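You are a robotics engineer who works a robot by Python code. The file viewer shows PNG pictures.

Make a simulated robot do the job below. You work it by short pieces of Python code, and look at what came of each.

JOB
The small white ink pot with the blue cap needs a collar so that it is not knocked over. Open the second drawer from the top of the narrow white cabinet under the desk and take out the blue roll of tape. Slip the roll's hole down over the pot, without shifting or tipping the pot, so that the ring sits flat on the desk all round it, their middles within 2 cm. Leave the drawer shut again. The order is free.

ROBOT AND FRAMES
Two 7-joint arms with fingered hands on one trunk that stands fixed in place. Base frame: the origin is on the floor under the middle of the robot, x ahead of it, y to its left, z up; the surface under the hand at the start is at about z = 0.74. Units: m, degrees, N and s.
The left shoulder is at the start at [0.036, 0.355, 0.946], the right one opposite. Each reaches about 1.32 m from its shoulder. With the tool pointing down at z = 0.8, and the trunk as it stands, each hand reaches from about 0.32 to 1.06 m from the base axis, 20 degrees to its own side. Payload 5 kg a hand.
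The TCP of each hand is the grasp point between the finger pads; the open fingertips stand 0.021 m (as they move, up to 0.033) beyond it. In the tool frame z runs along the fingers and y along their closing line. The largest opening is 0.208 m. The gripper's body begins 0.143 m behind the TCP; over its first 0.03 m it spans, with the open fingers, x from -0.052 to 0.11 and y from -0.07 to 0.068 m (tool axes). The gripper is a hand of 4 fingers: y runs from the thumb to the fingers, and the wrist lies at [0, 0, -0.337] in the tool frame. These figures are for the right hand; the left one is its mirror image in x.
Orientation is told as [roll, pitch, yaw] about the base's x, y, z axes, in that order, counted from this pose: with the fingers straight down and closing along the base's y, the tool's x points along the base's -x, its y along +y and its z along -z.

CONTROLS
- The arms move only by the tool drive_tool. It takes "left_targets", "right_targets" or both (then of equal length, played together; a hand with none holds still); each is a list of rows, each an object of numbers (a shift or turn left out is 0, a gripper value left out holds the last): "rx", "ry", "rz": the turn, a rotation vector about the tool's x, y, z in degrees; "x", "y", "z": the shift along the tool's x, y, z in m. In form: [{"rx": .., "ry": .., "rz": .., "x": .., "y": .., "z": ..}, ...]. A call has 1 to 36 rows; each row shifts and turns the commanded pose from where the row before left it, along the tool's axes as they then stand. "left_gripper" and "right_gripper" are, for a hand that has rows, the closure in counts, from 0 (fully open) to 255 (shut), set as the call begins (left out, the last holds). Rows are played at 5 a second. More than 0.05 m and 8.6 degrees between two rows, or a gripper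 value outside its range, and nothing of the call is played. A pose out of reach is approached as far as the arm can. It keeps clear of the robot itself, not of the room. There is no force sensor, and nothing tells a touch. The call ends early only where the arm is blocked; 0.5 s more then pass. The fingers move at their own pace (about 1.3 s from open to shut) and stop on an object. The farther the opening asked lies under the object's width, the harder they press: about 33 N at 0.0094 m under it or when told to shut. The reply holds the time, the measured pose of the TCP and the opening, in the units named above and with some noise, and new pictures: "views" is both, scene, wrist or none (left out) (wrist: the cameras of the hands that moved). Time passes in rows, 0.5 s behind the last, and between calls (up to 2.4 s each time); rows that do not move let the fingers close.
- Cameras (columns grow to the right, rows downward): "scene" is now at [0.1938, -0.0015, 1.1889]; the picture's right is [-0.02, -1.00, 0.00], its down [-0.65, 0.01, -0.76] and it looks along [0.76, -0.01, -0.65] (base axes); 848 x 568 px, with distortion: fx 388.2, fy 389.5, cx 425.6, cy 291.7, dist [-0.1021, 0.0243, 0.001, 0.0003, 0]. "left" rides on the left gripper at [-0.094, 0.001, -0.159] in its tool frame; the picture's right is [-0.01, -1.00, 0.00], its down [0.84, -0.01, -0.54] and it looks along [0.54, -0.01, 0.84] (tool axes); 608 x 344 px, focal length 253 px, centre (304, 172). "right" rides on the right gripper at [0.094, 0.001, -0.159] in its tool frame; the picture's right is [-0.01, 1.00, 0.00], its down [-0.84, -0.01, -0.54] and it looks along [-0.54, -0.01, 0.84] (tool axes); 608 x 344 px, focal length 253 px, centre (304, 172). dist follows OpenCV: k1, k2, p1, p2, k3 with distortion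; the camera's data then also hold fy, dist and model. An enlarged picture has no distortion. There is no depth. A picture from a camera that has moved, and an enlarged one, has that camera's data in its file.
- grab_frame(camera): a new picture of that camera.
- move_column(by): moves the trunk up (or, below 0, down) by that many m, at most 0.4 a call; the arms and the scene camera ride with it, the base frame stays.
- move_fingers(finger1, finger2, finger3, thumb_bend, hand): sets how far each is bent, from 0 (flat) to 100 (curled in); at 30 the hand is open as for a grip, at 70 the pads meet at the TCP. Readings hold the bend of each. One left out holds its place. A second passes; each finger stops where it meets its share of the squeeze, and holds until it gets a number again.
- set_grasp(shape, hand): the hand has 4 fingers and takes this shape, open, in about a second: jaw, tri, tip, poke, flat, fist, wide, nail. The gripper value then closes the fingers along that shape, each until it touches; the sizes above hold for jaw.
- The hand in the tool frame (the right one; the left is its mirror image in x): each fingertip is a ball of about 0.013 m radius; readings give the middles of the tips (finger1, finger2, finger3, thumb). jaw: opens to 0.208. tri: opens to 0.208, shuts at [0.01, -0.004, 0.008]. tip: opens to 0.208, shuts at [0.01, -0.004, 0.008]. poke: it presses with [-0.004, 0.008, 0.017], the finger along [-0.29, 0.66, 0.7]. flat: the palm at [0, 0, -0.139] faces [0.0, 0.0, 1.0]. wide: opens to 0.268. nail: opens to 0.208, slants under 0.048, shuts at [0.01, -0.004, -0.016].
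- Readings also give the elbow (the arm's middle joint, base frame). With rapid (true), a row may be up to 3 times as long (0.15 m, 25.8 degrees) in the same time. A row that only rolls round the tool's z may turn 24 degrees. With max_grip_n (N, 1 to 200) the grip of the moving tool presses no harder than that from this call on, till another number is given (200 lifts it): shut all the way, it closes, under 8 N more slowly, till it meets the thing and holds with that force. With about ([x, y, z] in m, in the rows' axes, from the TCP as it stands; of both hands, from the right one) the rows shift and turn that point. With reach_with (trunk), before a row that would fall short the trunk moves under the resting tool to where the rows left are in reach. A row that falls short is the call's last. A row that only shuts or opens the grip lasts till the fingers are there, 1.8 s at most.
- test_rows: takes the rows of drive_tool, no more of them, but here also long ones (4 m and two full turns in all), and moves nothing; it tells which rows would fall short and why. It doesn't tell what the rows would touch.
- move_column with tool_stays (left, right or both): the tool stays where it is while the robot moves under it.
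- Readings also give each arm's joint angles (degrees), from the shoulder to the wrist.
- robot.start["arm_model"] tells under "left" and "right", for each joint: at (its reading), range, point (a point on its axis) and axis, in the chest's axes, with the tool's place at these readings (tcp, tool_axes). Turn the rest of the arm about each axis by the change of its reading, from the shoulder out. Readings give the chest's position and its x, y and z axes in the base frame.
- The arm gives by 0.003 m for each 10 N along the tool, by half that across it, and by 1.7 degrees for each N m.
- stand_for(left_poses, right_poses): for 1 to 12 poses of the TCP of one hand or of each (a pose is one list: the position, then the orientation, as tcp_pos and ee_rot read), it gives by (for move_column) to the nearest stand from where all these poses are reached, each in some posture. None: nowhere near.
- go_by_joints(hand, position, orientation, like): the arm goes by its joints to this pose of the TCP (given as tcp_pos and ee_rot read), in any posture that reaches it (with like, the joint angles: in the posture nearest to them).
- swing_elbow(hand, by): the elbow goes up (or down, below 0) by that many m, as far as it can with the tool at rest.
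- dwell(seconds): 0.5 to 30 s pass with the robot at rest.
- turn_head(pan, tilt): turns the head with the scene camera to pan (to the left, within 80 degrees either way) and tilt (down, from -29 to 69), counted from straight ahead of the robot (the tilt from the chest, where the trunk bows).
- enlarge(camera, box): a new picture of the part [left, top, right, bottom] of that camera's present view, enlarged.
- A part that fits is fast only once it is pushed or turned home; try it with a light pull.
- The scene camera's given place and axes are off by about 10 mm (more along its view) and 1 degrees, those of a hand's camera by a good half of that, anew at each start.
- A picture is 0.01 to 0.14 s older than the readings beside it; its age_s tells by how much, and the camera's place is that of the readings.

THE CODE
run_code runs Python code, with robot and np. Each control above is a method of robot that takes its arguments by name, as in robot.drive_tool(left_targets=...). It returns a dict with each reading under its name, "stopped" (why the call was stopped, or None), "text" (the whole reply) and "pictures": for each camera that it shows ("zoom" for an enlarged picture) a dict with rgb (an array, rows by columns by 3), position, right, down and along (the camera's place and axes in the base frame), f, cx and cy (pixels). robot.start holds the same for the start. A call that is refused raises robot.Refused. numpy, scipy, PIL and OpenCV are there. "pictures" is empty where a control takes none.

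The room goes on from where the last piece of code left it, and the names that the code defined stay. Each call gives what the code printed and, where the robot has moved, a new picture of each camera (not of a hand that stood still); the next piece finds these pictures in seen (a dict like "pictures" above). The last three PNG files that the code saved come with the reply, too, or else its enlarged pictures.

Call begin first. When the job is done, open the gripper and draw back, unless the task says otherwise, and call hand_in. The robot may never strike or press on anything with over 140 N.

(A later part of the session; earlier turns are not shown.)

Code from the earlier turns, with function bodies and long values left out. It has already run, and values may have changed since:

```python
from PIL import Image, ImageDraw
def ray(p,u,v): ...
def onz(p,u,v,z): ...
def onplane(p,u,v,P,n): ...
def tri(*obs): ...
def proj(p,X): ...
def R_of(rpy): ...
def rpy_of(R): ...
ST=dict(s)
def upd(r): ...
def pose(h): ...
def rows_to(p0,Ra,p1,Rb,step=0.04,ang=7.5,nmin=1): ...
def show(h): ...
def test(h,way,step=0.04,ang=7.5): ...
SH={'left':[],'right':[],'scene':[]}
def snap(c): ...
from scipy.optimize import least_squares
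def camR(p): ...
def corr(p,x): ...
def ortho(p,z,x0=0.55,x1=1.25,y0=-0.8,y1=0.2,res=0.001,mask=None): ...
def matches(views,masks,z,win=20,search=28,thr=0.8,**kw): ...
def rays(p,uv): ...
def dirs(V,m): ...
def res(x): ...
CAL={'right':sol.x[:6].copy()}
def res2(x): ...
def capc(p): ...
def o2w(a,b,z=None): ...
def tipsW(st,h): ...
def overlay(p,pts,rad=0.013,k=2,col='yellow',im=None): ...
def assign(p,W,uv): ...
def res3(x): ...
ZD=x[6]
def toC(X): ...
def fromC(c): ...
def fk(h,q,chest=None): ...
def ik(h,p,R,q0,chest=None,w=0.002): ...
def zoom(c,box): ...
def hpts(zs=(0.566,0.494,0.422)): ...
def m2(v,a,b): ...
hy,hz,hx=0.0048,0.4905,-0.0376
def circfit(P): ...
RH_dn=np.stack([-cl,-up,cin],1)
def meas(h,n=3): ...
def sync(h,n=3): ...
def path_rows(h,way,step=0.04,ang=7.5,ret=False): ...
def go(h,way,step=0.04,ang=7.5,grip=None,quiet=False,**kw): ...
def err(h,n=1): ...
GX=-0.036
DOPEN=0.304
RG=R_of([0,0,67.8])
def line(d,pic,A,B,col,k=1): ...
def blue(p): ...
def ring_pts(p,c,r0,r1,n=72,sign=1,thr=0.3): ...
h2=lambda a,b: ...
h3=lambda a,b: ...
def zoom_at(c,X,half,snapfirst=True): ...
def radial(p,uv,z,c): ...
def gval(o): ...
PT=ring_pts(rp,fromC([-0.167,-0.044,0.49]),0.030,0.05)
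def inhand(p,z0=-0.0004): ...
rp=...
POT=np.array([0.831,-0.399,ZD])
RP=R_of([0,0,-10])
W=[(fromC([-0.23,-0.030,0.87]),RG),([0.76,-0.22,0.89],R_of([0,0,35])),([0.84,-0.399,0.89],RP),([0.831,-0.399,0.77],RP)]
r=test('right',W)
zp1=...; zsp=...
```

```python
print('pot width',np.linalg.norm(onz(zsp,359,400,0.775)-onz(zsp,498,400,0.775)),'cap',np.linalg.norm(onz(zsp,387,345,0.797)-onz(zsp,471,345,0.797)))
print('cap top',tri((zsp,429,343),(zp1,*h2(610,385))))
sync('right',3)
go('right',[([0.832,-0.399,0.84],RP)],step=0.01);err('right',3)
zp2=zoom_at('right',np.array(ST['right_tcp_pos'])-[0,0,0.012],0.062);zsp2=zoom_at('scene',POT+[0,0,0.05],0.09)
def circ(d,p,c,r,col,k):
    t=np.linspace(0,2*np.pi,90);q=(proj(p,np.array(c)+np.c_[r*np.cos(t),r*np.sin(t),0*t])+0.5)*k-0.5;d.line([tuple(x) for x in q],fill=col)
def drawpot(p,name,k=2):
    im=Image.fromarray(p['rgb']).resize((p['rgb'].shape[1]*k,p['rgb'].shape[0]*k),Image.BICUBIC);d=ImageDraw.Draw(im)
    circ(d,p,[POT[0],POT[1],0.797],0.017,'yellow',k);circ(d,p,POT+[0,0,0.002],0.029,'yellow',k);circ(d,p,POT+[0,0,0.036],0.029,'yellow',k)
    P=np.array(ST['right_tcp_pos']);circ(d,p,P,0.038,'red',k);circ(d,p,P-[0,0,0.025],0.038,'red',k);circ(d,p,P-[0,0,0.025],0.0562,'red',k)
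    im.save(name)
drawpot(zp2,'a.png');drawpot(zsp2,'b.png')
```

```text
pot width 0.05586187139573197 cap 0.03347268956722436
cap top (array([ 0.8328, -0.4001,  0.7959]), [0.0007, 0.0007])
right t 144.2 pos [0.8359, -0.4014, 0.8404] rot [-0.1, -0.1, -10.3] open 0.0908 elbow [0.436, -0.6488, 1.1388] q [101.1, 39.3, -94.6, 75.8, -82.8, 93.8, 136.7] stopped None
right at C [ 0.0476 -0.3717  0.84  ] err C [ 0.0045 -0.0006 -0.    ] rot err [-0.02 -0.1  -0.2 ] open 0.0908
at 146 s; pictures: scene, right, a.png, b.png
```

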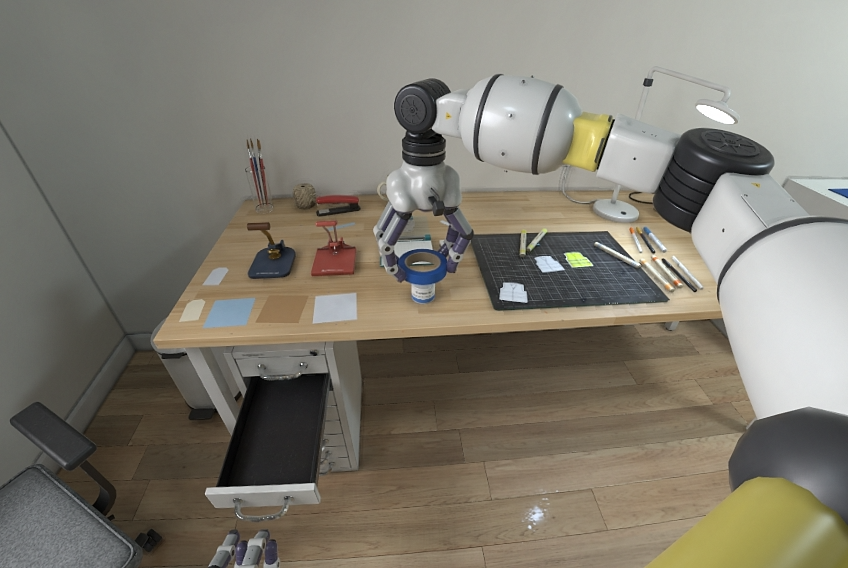

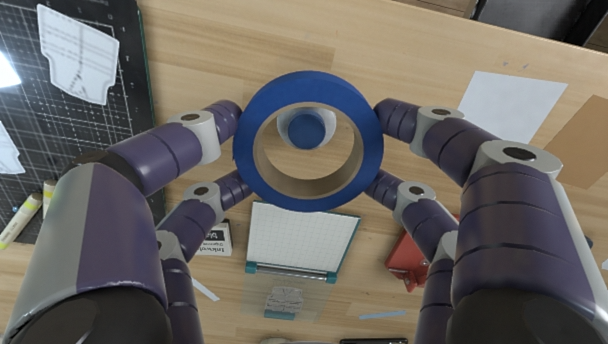

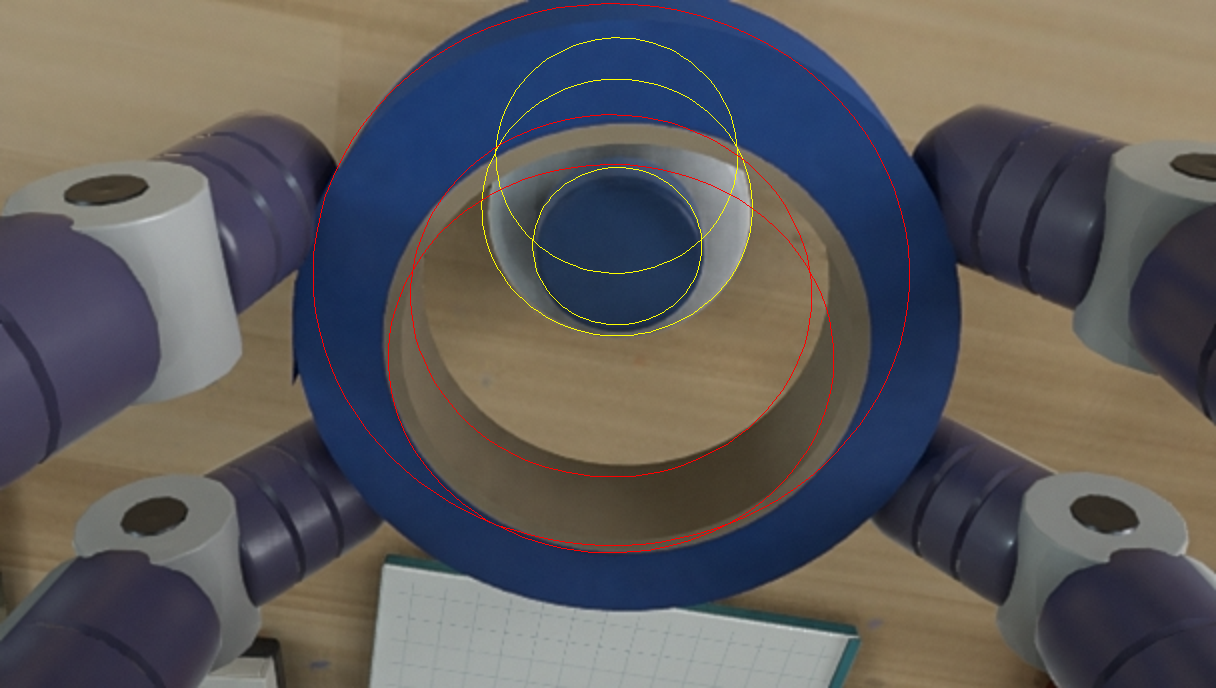

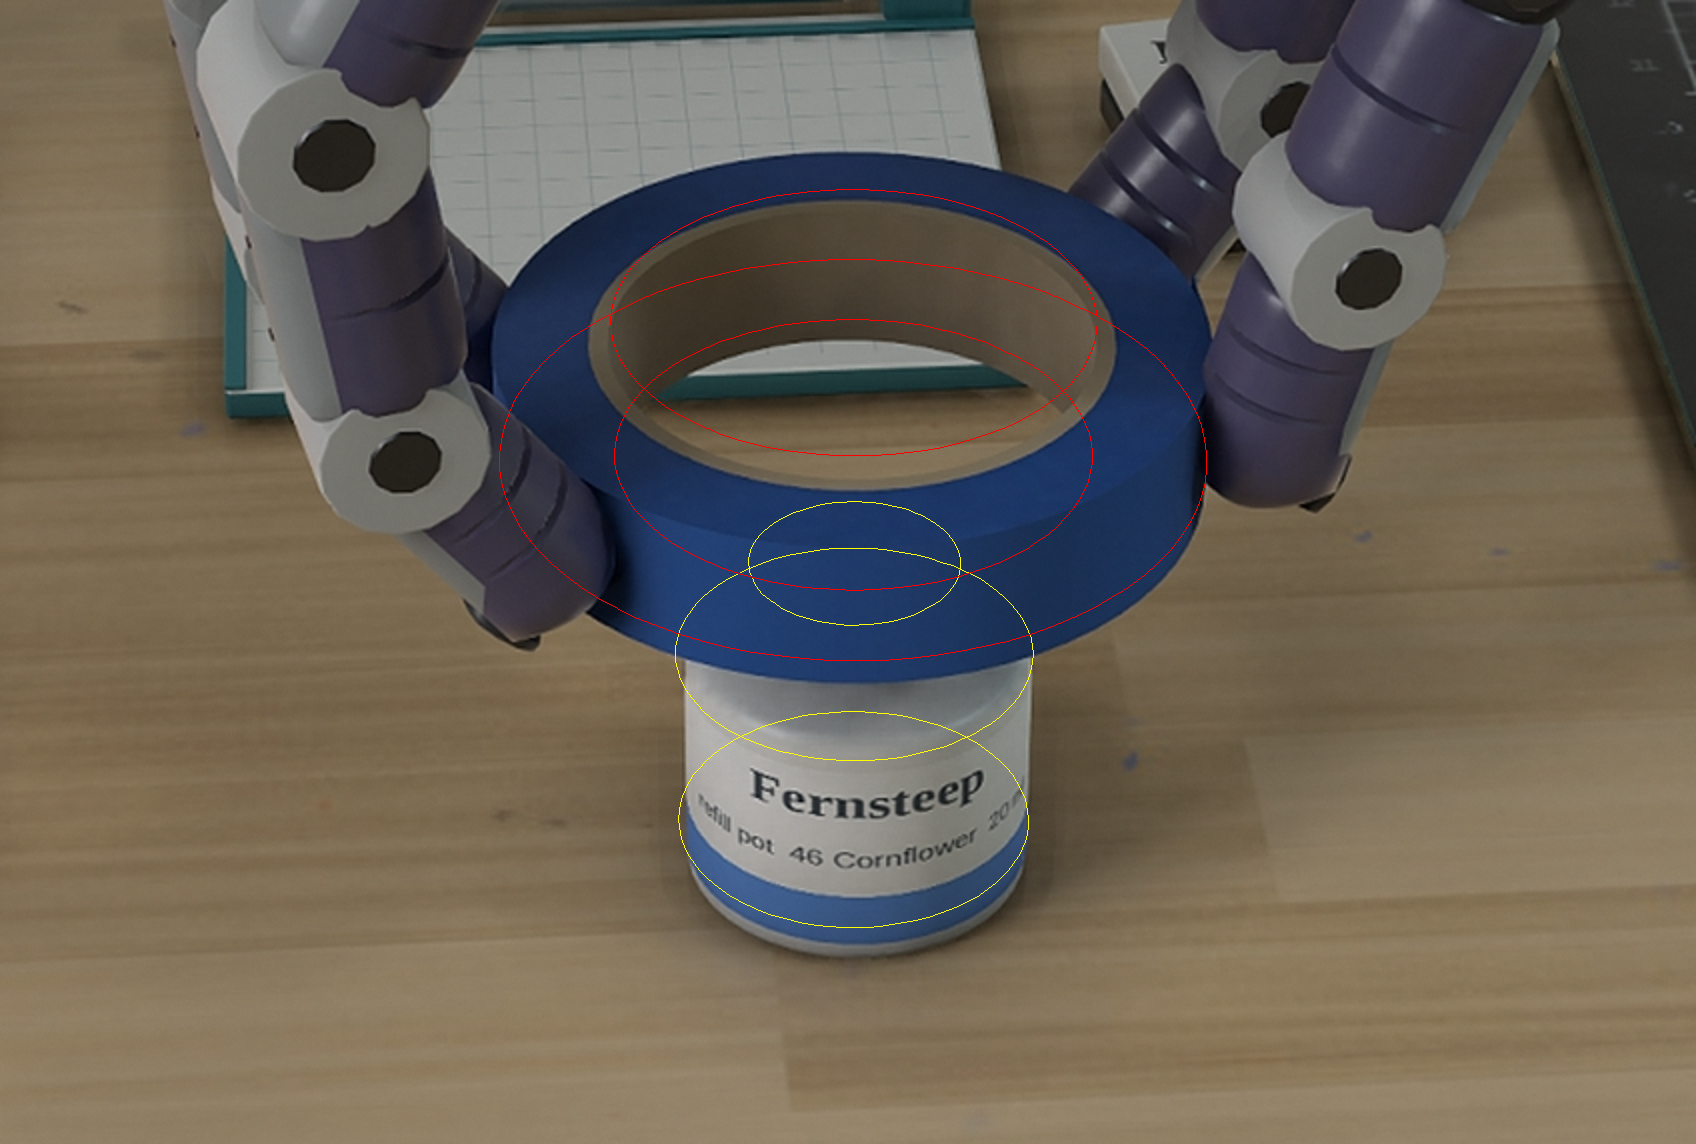

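```python
def fit_ring(p,c,rad=0.0413):
    c=np.array(c,float)
    for it in range(2):
        q=ring_pts(p,c,0.033,0.05);d=rays(p,q)
        def f(x):
            P=p['position']+d*((x[2]-p['position'][2])/d[:,2])[:,None];return (np.linalg.norm(P[:,:2]-x[:2],axis=1)-rad)*1000
        so=least_squares(f,c,loss='cauchy',f_scale=0.3,x_scale=0.01);c=so.x
    return c,round(float(np.median(np.abs(so.fun))),2),len(q)
print('roll by hand cam',fit_ring(zp2,ST['right_tcp_pos']),'by scene',fit_ring(zsp2,ST['right_tcp_pos']),'tcp',ST['right_tcp_pos'])
capuv=[(535,255),(700,255),(618,331),(560,310),(678,310)]
print('cap',circfit(np.array([onz(zp2,*h2(*uv),0.795) for uv in capuv])))
print('body',circfit(np.array([onz(zp2,*h2(*uv),0.778) for uv in[(487,210),(749,210),(618,336),(520,290),(716,290)]])))
print('scene: pot base',circfit(np.array([onz(zsp2,*h2(*uv),ZD+0.002) for uv in[(690,860),(1024,860),(857,956),(760,935),(955,935)]])))
for i in range(4):
    upd(robot.dwell(seconds=0.5));p=snap('right');P,R=pose('right');print(P,ST['right_ee_rot'],p['position'],R.T@(p['position']-P))
```

```text
roll by hand cam (array([ 0.8333, -0.3981,  0.84  ]), 0.0, 70) by scene (array([ 0.8349, -0.4003,  0.8369]), 0.09, 72) tcp [0.836, -0.4012, 0.84]
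cap (array([ 0.8338, -0.3994]), np.float64(0.016878128508995296), np.float64(0.00019435547730024225))
body (array([ 0.8321, -0.399 ]), np.float64(0.028122386475469874), np.float64(0.00031843928499141887))
scene: pot base (array([ 0.8232, -0.3957]), np.float64(0.027553785667213847), np.float64(0.00013367332103193715))
[ 0.836  -0.4012  0.84  ] [0.0, -0.1, -10.2] [ 0.7418 -0.3809  0.9982] [ 0.096   0.0033 -0.1584]
[ 0.836  -0.4012  0.84  ] [0.0, -0.1, -10.2] [ 0.7418 -0.3809  0.9982] [ 0.096   0.0033 -0.1584]
[ 0.836  -0.4012  0.84  ] [0.0, -0.1, -10.2] [ 0.7418 -0.3809  0.9982] [ 0.096   0.0033 -0.1584]
[ 0.836  -0.4012  0.84  ] [0.0, -0.1, -10.2] [ 0.7418 -0.3809  0.9982] [ 0.096   0.0033 -0.1584]
at 148 s; pictures: scene
```

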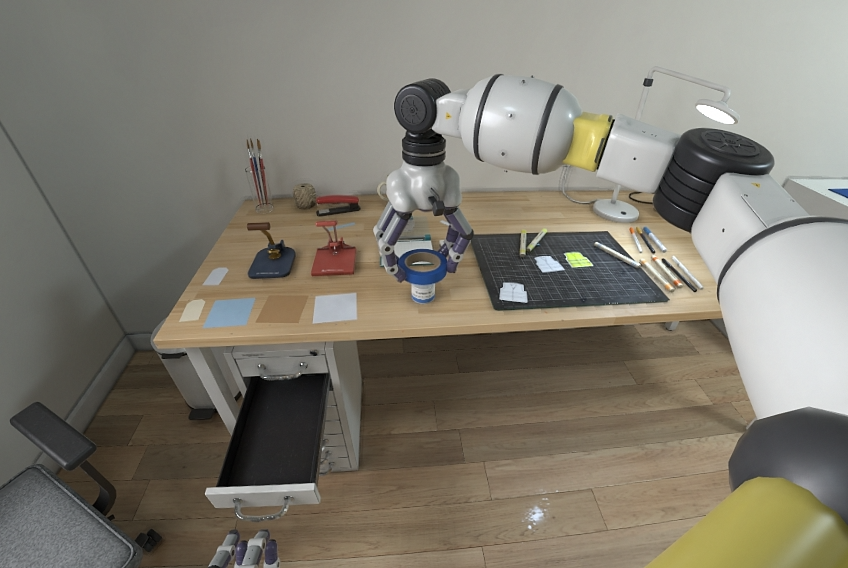

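```python
tx,ty=0.831,-0.3995
go('right',[([tx,ty,0.812],RP)],step=0.005);err('right',1)
zp3=zoom_at('right',np.array(ST['right_tcp_pos'])-[0,0,0.012],0.062);zsp3=zoom_at('scene',POT+[0,0,0.04],0.08)
print('roll',fit_ring(zp3,ST['right_tcp_pos']))
POT=np.array([0.832,-0.399,ZD])
def drawpot(p,name,k=2):
    im=Image.fromarray(p['rgb']).resize((p['rgb'].shape[1]*k,p['rgb'].shape[0]*k),Image.BICUBIC);d=ImageDraw.Draw(im)
    circ(d,p,[POT[0],POT[1],0.797],0.0168,'yellow',k);circ(d,p,POT+[0,0,0.036],0.028,'yellow',k);im.save(name)
drawpot(zp3,'a.png');Image.fromarray(zsp3['rgb']).save('b.png')
```

```text
right t 149.3 pos [0.832, -0.4001, 0.811] rot [0.0, -0.1, -10.2] open 0.0908 elbow [0.433, -0.6551, 1.1305] q [99.4, 39.8, -95.0, 76.8, -83.7, 92.0, 137.1] stopped None
right at C [ 0.0436 -0.372   0.8108] err C [ 0.0012 -0.     -0.0012] rot err [-0.02 -0.1  -0.2 ] open 0.0908
roll (array([ 0.832 , -0.3982,  0.812 ]), 0.0, 72)
at 150 s; pictures: scene, right, a.png, b.png
```

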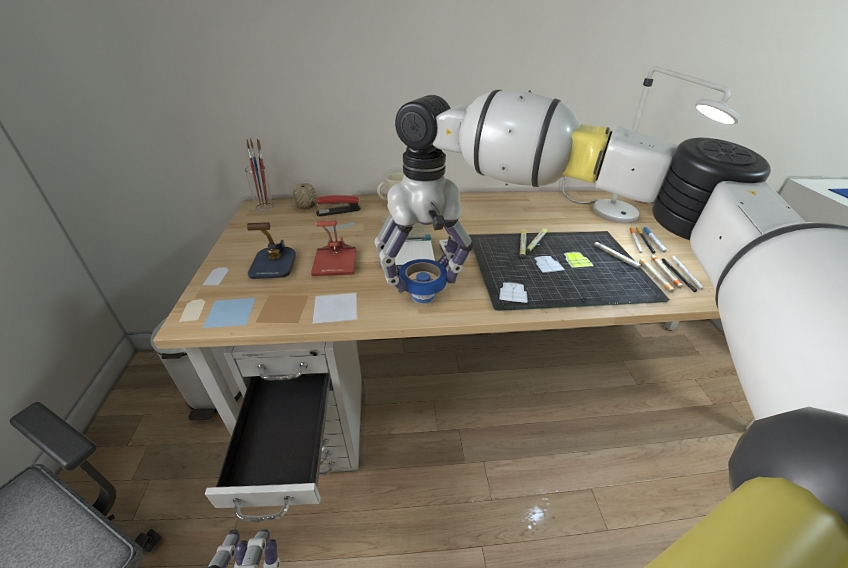

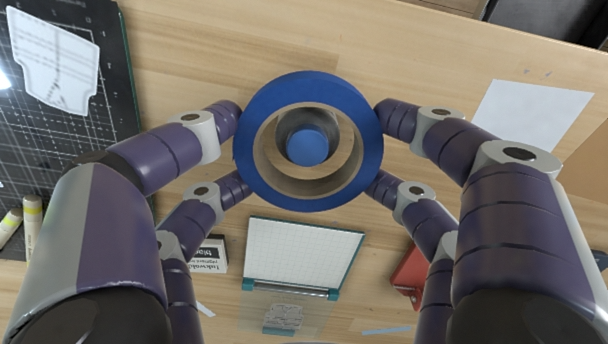

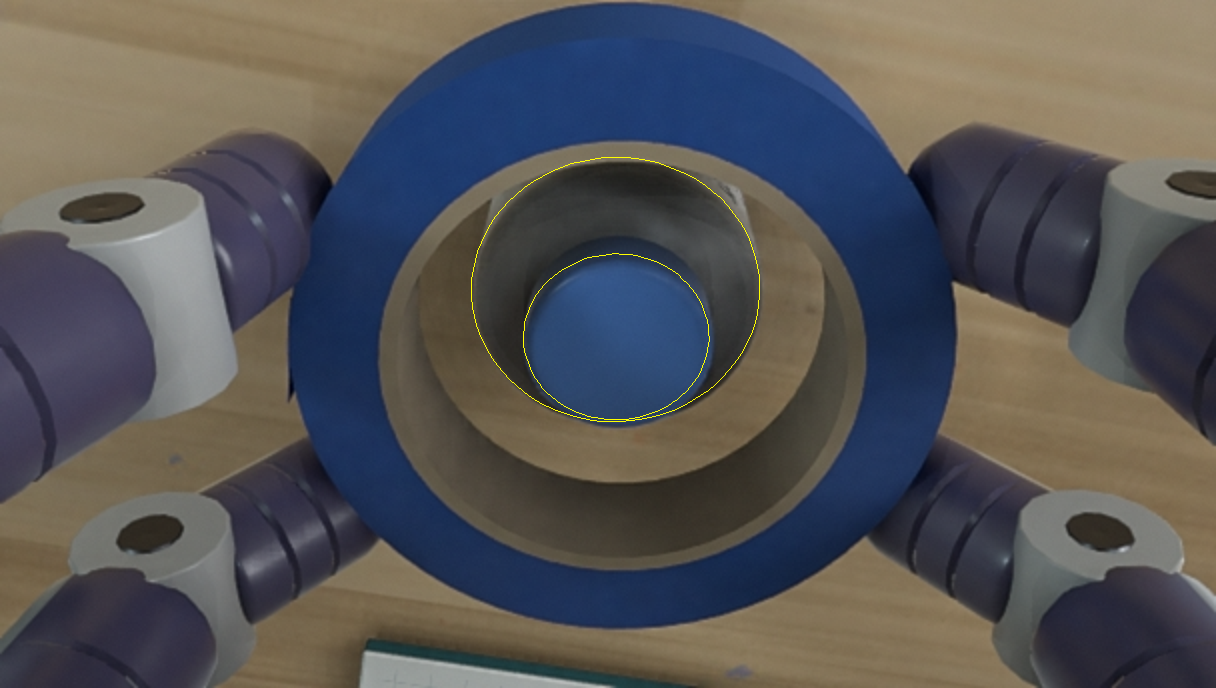

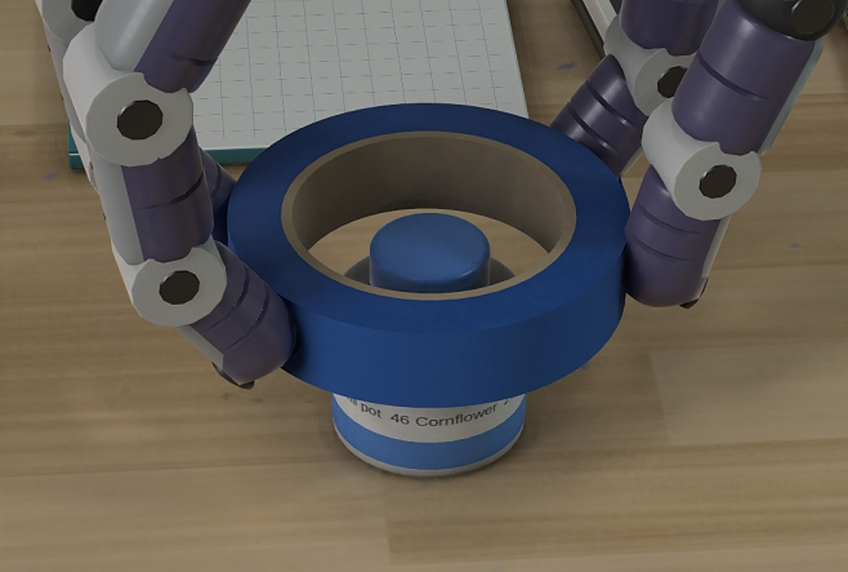

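```python
ty=-0.400
go('right',[([tx,ty,0.776],RP)],step=0.004);upd(robot.dwell(seconds=0.5))
def camz(): 
    p=snap('right');return p['position']
log=[]
for z in (0.776,0.773,0.770,0.768,0.766,0.764,0.762):
    if z<0.776: go('right',[([tx,ty,z],RP)],step=0.002,quiet=True);upd(robot.dwell(seconds=0.5))
    zq=zoom_at('right',np.array(ST['right_tcp_pos'])-[0,0,0.012],0.062);cp=SH['right'][-1]['position']
    c=fit_ring(zq,ST['right_tcp_pos'])[0];log.append(cp[2]-z)
    print(z,'tcp',ST['right_tcp_pos'],'cam-z',round(cp[2]-z,4),'roll',c,'roll below cam',round(cp[2]-c[2],4))
    if c[2]-z>0.002:break
zsp4=zoom_at('scene',POT+[0,0,0.03],0.08);drawpot(zq,'a.png');Image.fromarray(zsp4['rgb']).save('b.png')
```

```text
right t 152.2 pos [0.8334, -0.4021, 0.7746] rot [0.0, 0.0, -10.2] open 0.0908 elbow [0.4342, -0.6556, 1.1088] q [97.1, 40.0, -95.5, 77.3, -85.0, 89.7, 137.2] stopped None
0.776 tcp [0.8334, -0.4021, 0.775] cam-z 0.1572 roll [ 0.8322 -0.3993  0.7751] roll below cam 0.1581
0.773 tcp [0.8342, -0.4022, 0.7705] cam-z 0.1568 roll [ 0.8314 -0.3993  0.7717] roll below cam 0.1581
0.77 tcp [0.8326, -0.4012, 0.7699] cam-z 0.1579 roll [ 0.8329 -0.3992  0.7695] roll below cam 0.1584
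0.768 tcp [0.8339, -0.4011, 0.7658] cam-z 0.1572 roll [ 0.8321 -0.3994  0.7668] roll below cam 0.1584
0.766 tcp [0.8326, -0.4014, 0.7643] cam-z 0.1571 roll [ 0.8308 -0.3982  0.7646] roll below cam 0.1585
0.764 tcp [0.8327, -0.4027, 0.7632] cam-z 0.1575 roll [ 0.8313 -0.4005  0.7634] roll below cam 0.1581
0.762 tcp [0.8327, -0.4027, 0.7631] cam-z 0.1593 roll [ 0.8312 -0.4005  0.7633] roll below cam 0.158
at 160 s; pictures: scene, right, a.png, b.png
```

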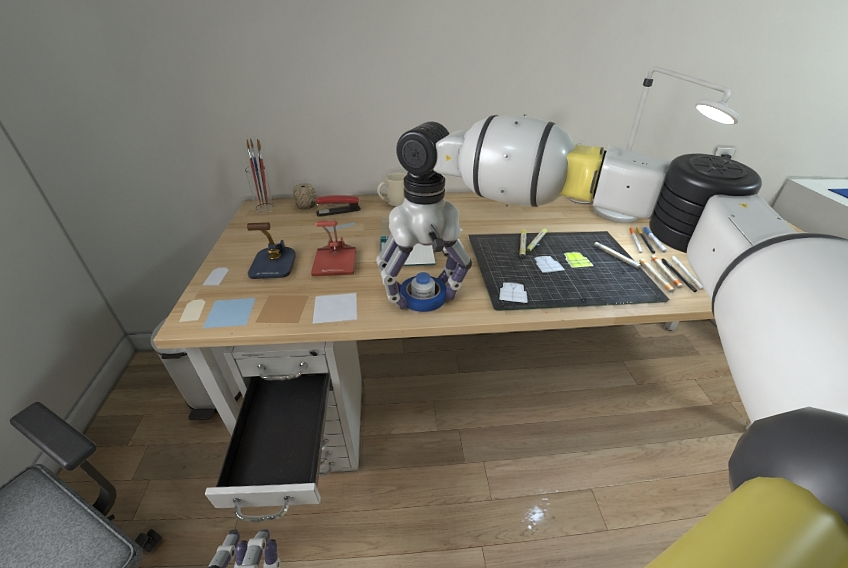

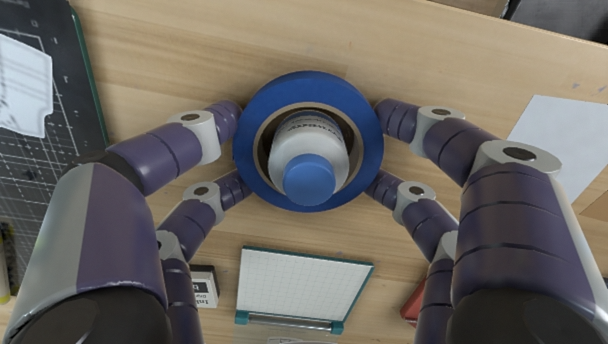

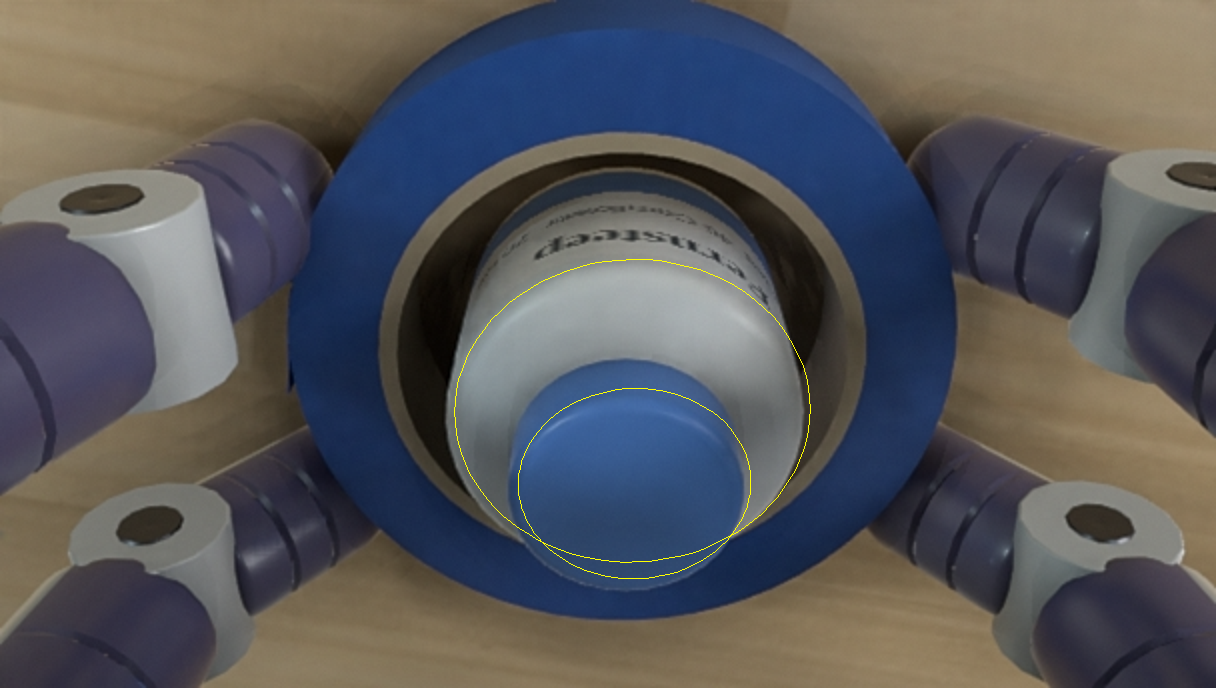

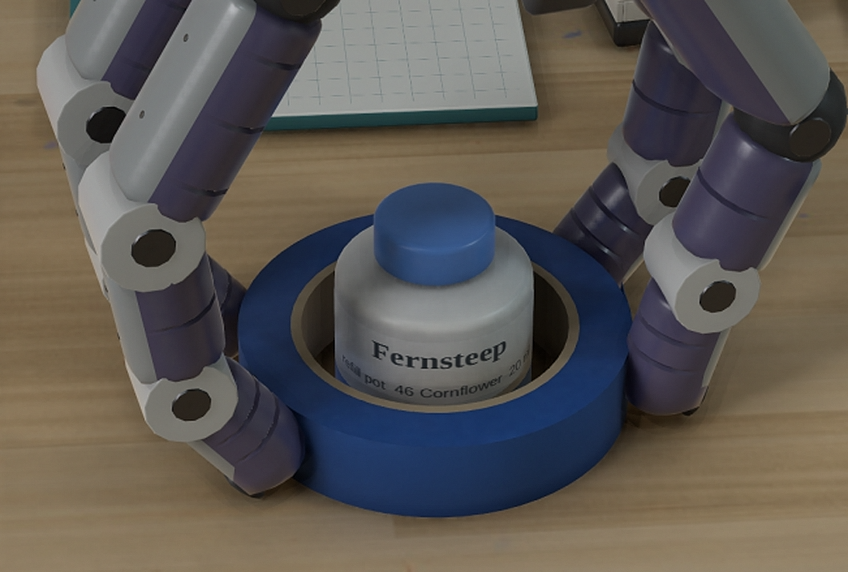

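```python
go('right',[([tx,ty,0.7635],RP)],step=0.002,quiet=True)
for o in (0.10,0.115,0.135):
    r=upd(robot.drive_tool(right_targets=[{},{}],right_gripper=gval(o)));print(o,ST['right_opening'],ST['right_fingertips'],ST['right_tcp_pos'])
go('right',[([tx,ty,0.80],RP)],step=0.006);go('right',[([0.90,-0.41,0.90],RP)] if False else [([tx,ty,0.86],RP),([0.89,-0.41,0.90],RP)],step=0.02);upd(robot.dwell(seconds=0.5))
zq=zoom_at('right',POT+[0,0,0.025],0.065);zsp5=zoom_at('scene',POT+[0,0,0.03],0.08)
print('roll',fit_ring(zq,[0.8312,-0.4005,0.7633]))
drawpot(zq,'a.png');Image.fromarray(zsp5['rgb']).save('b.png')
```

```text
0.1 0.099 [[0.0284, 0.063, 0.0081], [-0.0288, 0.062, 0.0082], [-0.0291, -0.0604, 0.0085], [0.0302, -0.063, 0.0079]] [0.8327, -0.4025, 0.7632]
0.115 0.1191 [[0.0291, 0.0741, 0.0088], [-0.0282, 0.0741, 0.0091], [-0.0291, -0.0759, 0.009], [0.0304, -0.0704, 0.0072]] [0.8327, -0.4026, 0.7636]
0.135 0.1367 [[0.0288, 0.0819, 0.0091], [-0.0292, 0.0817, 0.0082], [-0.0292, -0.082, 0.0084], [0.0302, -0.0805, 0.0084]] [0.8326, -0.4028, 0.763]
right t 165.3 pos [0.833, -0.4021, 0.7988] rot [0.1, -0.2, -10.2] open 0.1359 elbow [0.4372, -0.6546, 1.1197] q [98.2, 40.0, -94.6, 77.1, -84.5, 91.4, 137.2] stopped None
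right t 167.2 pos [0.8917, -0.4111, 0.898] rot [0.1, 0.4, -10.3] open 0.1359 elbow [0.4618, -0.5894, 1.1653] q [103.8, 32.1, -94.1, 59.5, -81.6, 98.2, 127.8] stopped None
roll (array([ 0.8304, -0.3973,  0.764 ]), 0.0, 58)
at 168 s; pictures: scene, right, a.png, b.png
```

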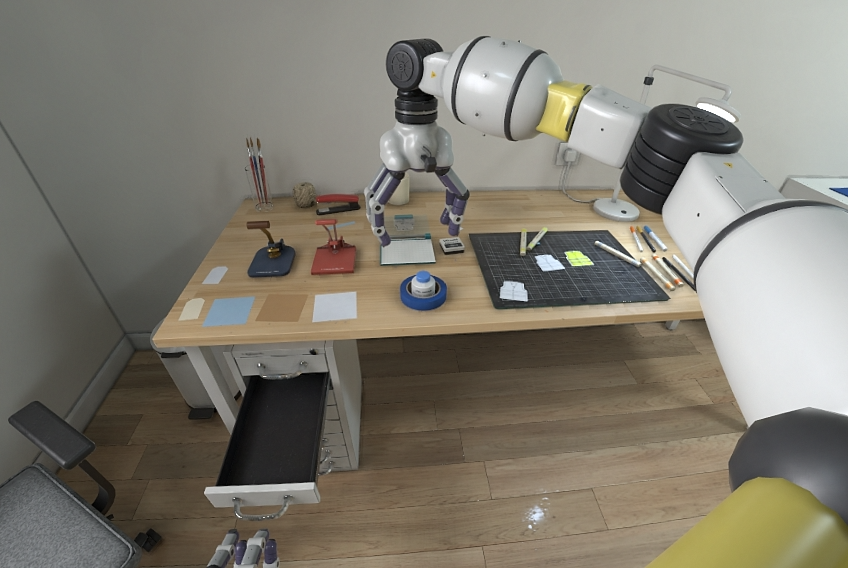

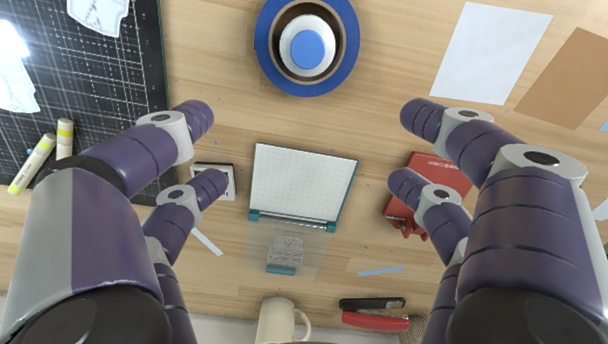

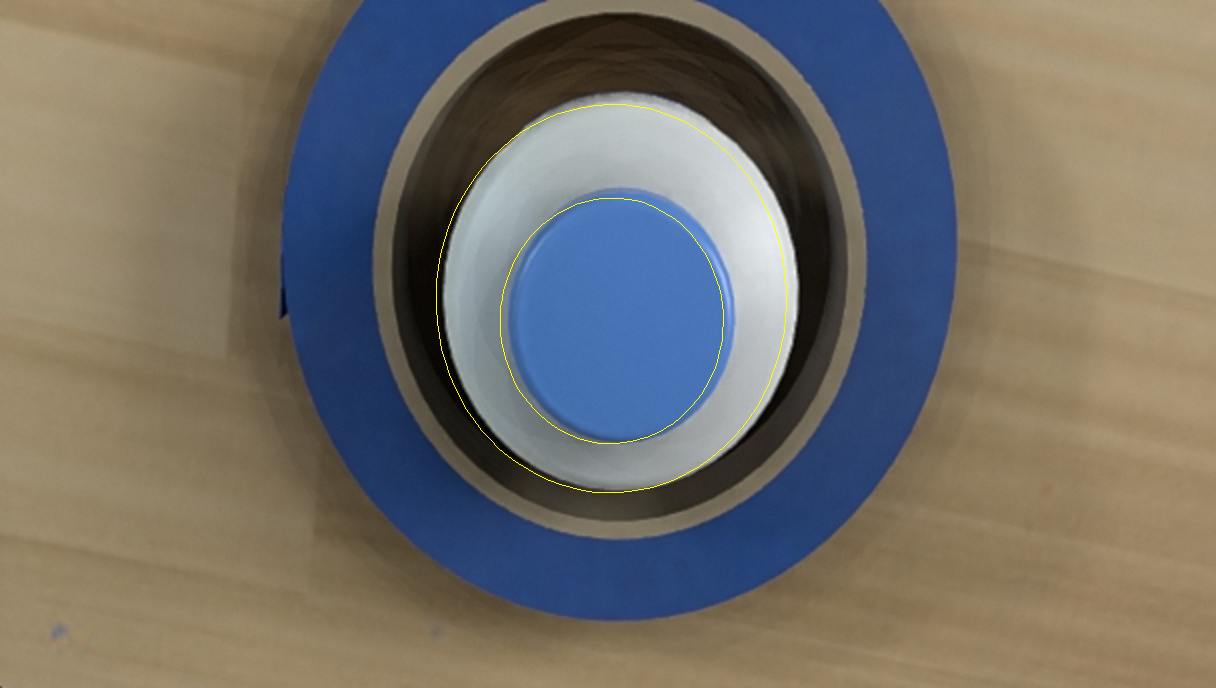

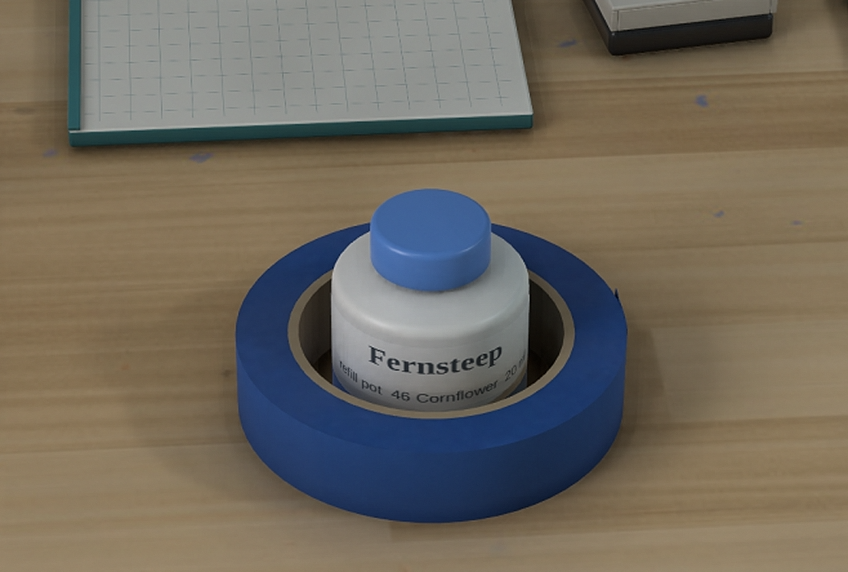

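```python
go('right',[([0.80,-0.48,0.98],RP)],step=0.02)
upd(robot.turn_head(pan=0,tilt=50))
err('left',1)
go('left',[(fromC([GX-DOPEN-0.02,0,hz]),RH_dn)],step=0.01);err('left',1)
za=zoom('left',[200,40,420,240])
go('left',[(fromC([GX-DOPEN,0,hz]),RH_dn)],step=0.005);err('left',1)
r=upd(robot.drive_tool(left_targets=[{}],left_gripper=255,max_grip_n=30));err('left',1);print(ST['left_fingertips'])
zb=zoom('left',[200,40,420,240])
for d in (0.27,0.15,0.02):
    go('left',[(fromC([GX-d,0,hz]),RH_dn)],step=0.008,quiet=True);e=err('left',1);print(ST['left_fingertips'])
    if np.abs(e).max()>0.006:break
zc=zoom('left',[200,40,420,240]);zd=zoom('scene',[350,215,510,325])
Image.fromarray(np.vstack([zb['rgb'],zc['rgb']])).save('a.png');Image.fromarray(zd['rgb']).save('b.png')
```

```text
right t 169.5 pos [0.8027, -0.4832, 0.9787] rot [0.2, -0.3, -10.2] open 0.1359 elbow [0.39, -0.6888, 1.1957] q [109.8, 44.7, -92.5, 74.8, -79.7, 103.7, 131.3] stopped None
left at C [-0.4083 -0.0002  0.49  ] err C [ 0.0017 -0.0002 -0.0005] rot err [-0.08 -0.19 -0.  ] open 0.0312
left t 173.0 pos [0.5991, 0.0949, 0.4903] rot [-90.2, 0.0, 67.8] open 0.0312 elbow [0.3434, 0.6079, 0.7576] q [49.2, 33.1, -121.1, 106.1, -63.9, -80.7, -58.5] stopped None
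left at C [-0.3593 -0.0018  0.4904] err C [ 0.0007 -0.0018 -0.0001] rot err [-0.08 -0.19 -0.  ] open 0.0312
left t 174.9 pos [0.618, 0.0892, 0.4889] rot [-90.2, 0.0, 67.8] open 0.0312 elbow [0.3495, 0.6002, 0.7582] q [49.7, 32.4, -120.0, 104.6, -62.9, -79.2, -58.0] stopped None
left at C [-0.3393 -0.0001  0.489 ] err C [ 0.0007 -0.0001 -0.0015] rot err [-0.08 -0.19 -0.  ] open 0.0312
left at C [-0.3391  0.0008  0.4905] err C [0.0009 0.0008 0.    ] rot err [ 0.02 -0.22 -0.1 ] open 0.0003
[[-0.0285, 0.008, 0.0071], [0.0288, 0.009, 0.008], [0.0288, -0.0096, 0.007], [-0.0289, -0.0093, 0.0073]]
left at C [-0.3064  0.0008  0.4906] err C [-0.0004  0.0008  0.0001] rot err [ 0.05 -0.13  0.1 ] open 0.0003
[[-0.0285, 0.008, 0.0071], [0.0288, 0.009, 0.008], [0.0288, -0.0096, 0.007], [-0.0289, -0.0093, 0.0073]]
left at C [-0.1859  0.0007  0.4893] err C [ 0.0001  0.0007 -0.0012] rot err [ 0.11 -0.26  0.1 ] open 0.0003
[[-0.0285, 0.008, 0.0071], [0.0292, 0.0101, 0.0076], [0.0291, -0.0103, 0.0083], [-0.0285, -0.0098, 0.0078]]
left at C [-0.0561 -0.0005  0.4912] err C [-0.0001 -0.0005  0.0007] rot err [ 0.11 -0.26  0.1 ] open 0.0003
[[-0.0289, 0.0078, 0.0077], [0.0288, 0.0091, 0.0079], [0.0291, -0.0103, 0.0083], [-0.0286, -0.009, 0.0078]]
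at 188 s; pictures: scene, right, left, a.png, b.png
```

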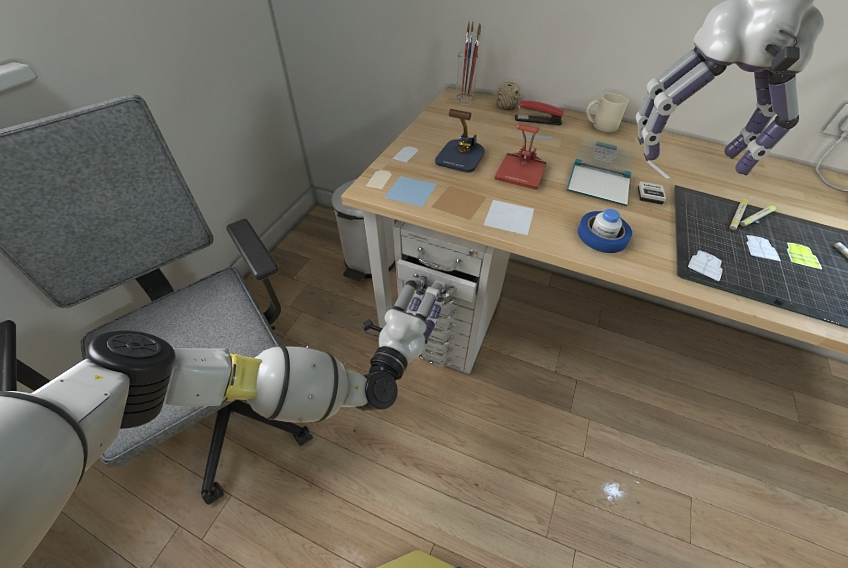

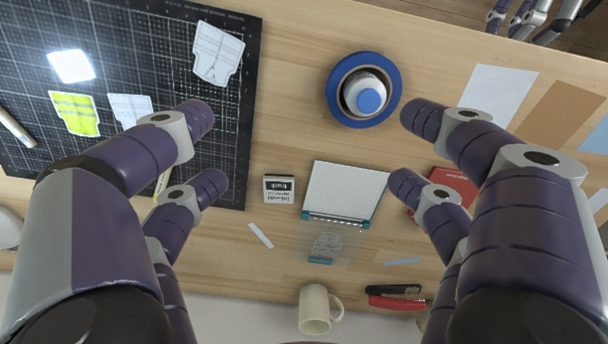

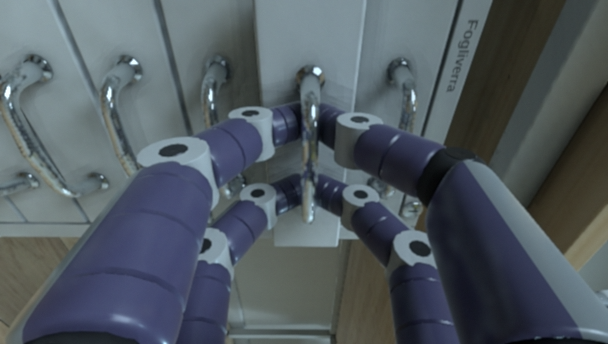

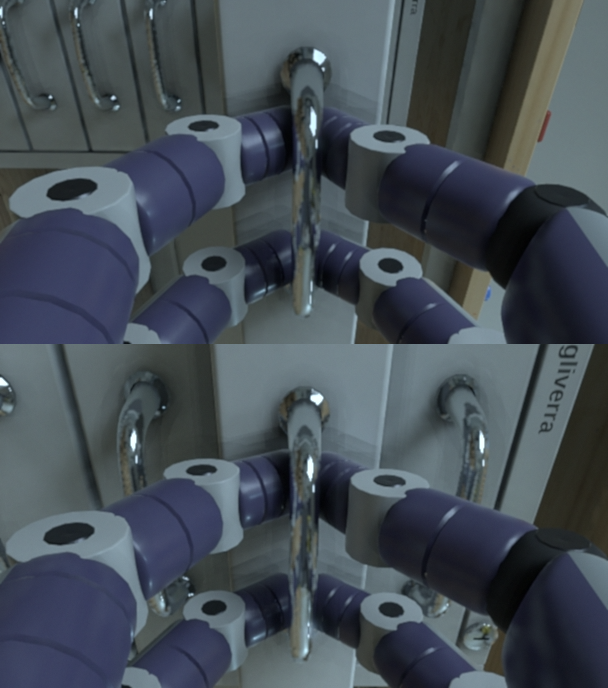

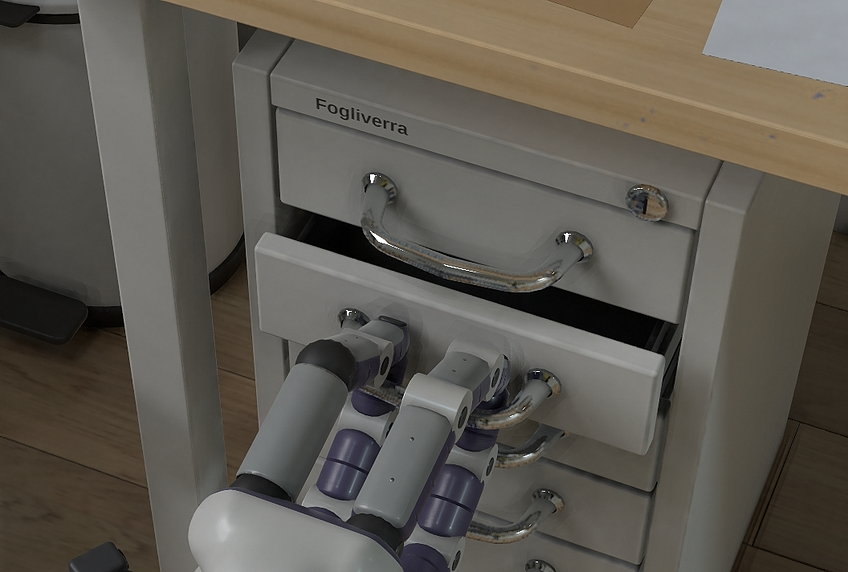

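```python
for d in (0.006,0.002,-0.001,-0.004):
    go('left',[(fromC([GX-d,0,hz]),RH_dn)],step=0.003,quiet=True);e=err('left',1);p=snap('left');print(d,toC(p['position'])[0]+d,ST['left_fingertips'])
    if e[0]<-0.0035:break
zc=zoom('left',[200,40,420,240]);zd=zoom('scene',[350,215,510,325])
```

```text
left at C [-0.042  -0.0006  0.4903] err C [-0.     -0.0006 -0.0002] rot err [ 0.02 -0.22  0.2 ] open 0.0003
0.006 -0.19586555979072898 [[-0.0289, 0.0078, 0.0077], [0.0288, 0.0091, 0.0079], [0.0287, -0.0106, 0.0071], [-0.0286, -0.009, 0.0078]]
left at C [-0.0385 -0.0012  0.491 ] err C [-0.0005 -0.0012  0.0005] rot err [ 0.02 -0.22  0.1 ] open 0.0003
0.002 -0.19534784662160568 [[-0.0288, 0.0093, 0.0087], [0.0288, 0.0091, 0.0079], [0.0294, -0.0107, 0.0076], [-0.0286, -0.009, 0.0078]]
left at C [-0.0362 -0.0008  0.4917] err C [-0.0012 -0.0008  0.0012] rot err [-0.11 -0.28 -0.  ] open 0.0003
-0.001 -0.19405683792457346 [[-0.0288, 0.0093, 0.0087], [0.0284, 0.0099, 0.0081], [0.0294, -0.0107, 0.0076], [-0.0294, -0.0101, 0.0081]]
left at C [-0.0309  0.0004  0.4922] err C [0.0011 0.0004 0.0017] rot err [-0.11 -0.28 -0.  ] open 0.0003
-0.004 -0.19436057439928278 [[-0.0288, 0.0093, 0.0087], [0.0284, 0.0099, 0.0081], [0.0294, -0.0107, 0.0076], [-0.0294, -0.0101, 0.0081]]
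at 193 s; pictures: scene, left, 321_zoom.png, 322_zoom.png
```

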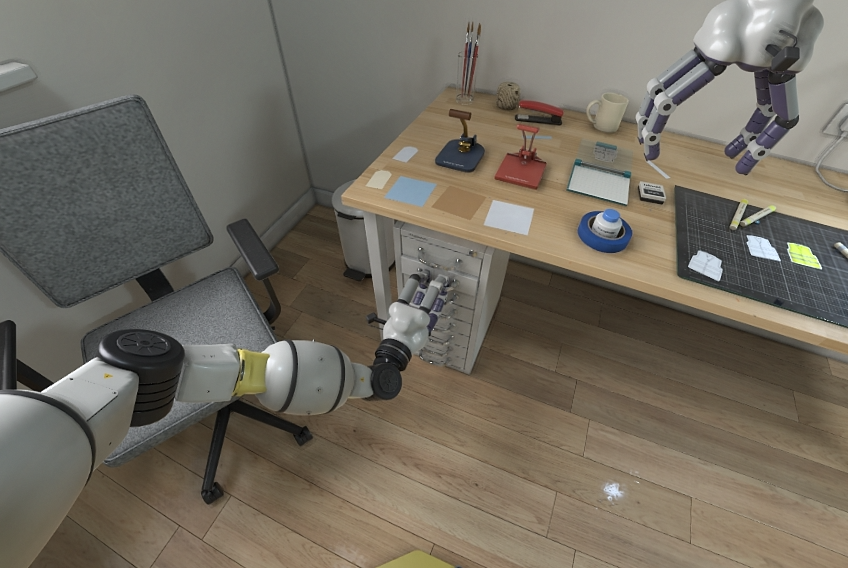

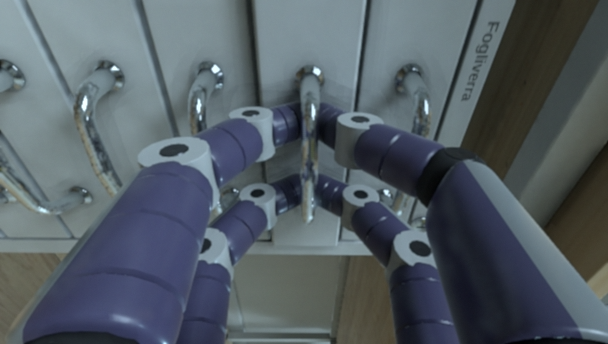

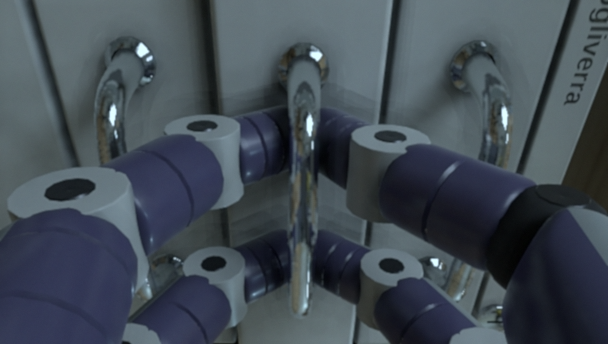

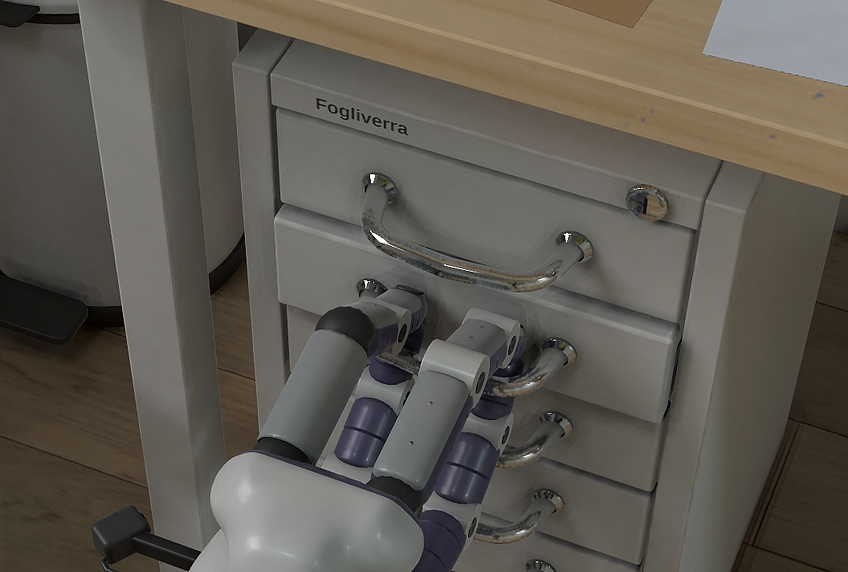

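```python
ims=[]
for d in (-0.007,-0.010,-0.012,-0.014):
    go('left',[(fromC([GX-d,0,hz]),RH_dn)],step=0.003,quiet=True);e=err('left',1);p=snap('left');lag=toC(p['position'])[0]+d;print(d,lag,ST['left_fingertips'])
    ims.append(np.hstack([zoom('scene',[440,265,495,302])['rgb'][::2,::2][:286],zoom('left',[200,40,420,140])['rgb'][:286]]))
    if lag<-0.1975:break
Image.fromarray(np.vstack(ims)).save('a.png')
```

```text
left at C [-0.0278  0.0006  0.491 ] err C [0.0012 0.0006 0.0005] rot err [ 0.05 -0.13 -0.2 ] open 0.0003
-0.007 -0.19258383143695268 [[-0.0299, 0.0078, 0.0076], [0.0295, 0.0092, 0.008], [0.0294, -0.0107, 0.0076], [-0.0294, -0.0101, 0.0088]]
left at C [-0.0261 -0.0001  0.4909] err C [-0.0001 -0.0001  0.0004] rot err [-0.08 -0.19 -0.1 ] open 0.0003
-0.01 -0.1936320106559572 [[-0.0287, 0.0072, 0.0074], [0.0301, 0.0075, 0.0074], [0.0294, -0.0105, 0.0095], [-0.0291, -0.0108, 0.0094]]
left at C [-0.0233  0.001   0.4921] err C [0.0007 0.001  0.0016] rot err [ 0.02 -0.22  0.1 ] open 0.0003
-0.012 -0.194488961947279 [[-0.0295, 0.0082, 0.0072], [0.0301, 0.0075, 0.0074], [0.0294, -0.0105, 0.0095], [-0.0291, -0.0108, 0.0094]]
left at C [-0.0231 -0.0009  0.491 ] err C [-0.0011 -0.0009  0.0005] rot err [ 0.02 -0.22  0.2 ] open 0.0003
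-0.014 -0.196039299279544 [[-0.0295, 0.0082, 0.0072], [0.0301, 0.0075, 0.0074], [0.0294, -0.0105, 0.0095], [-0.0291, -0.0108, 0.0094]]
at 202 s; pictures: scene, left, a.png
```

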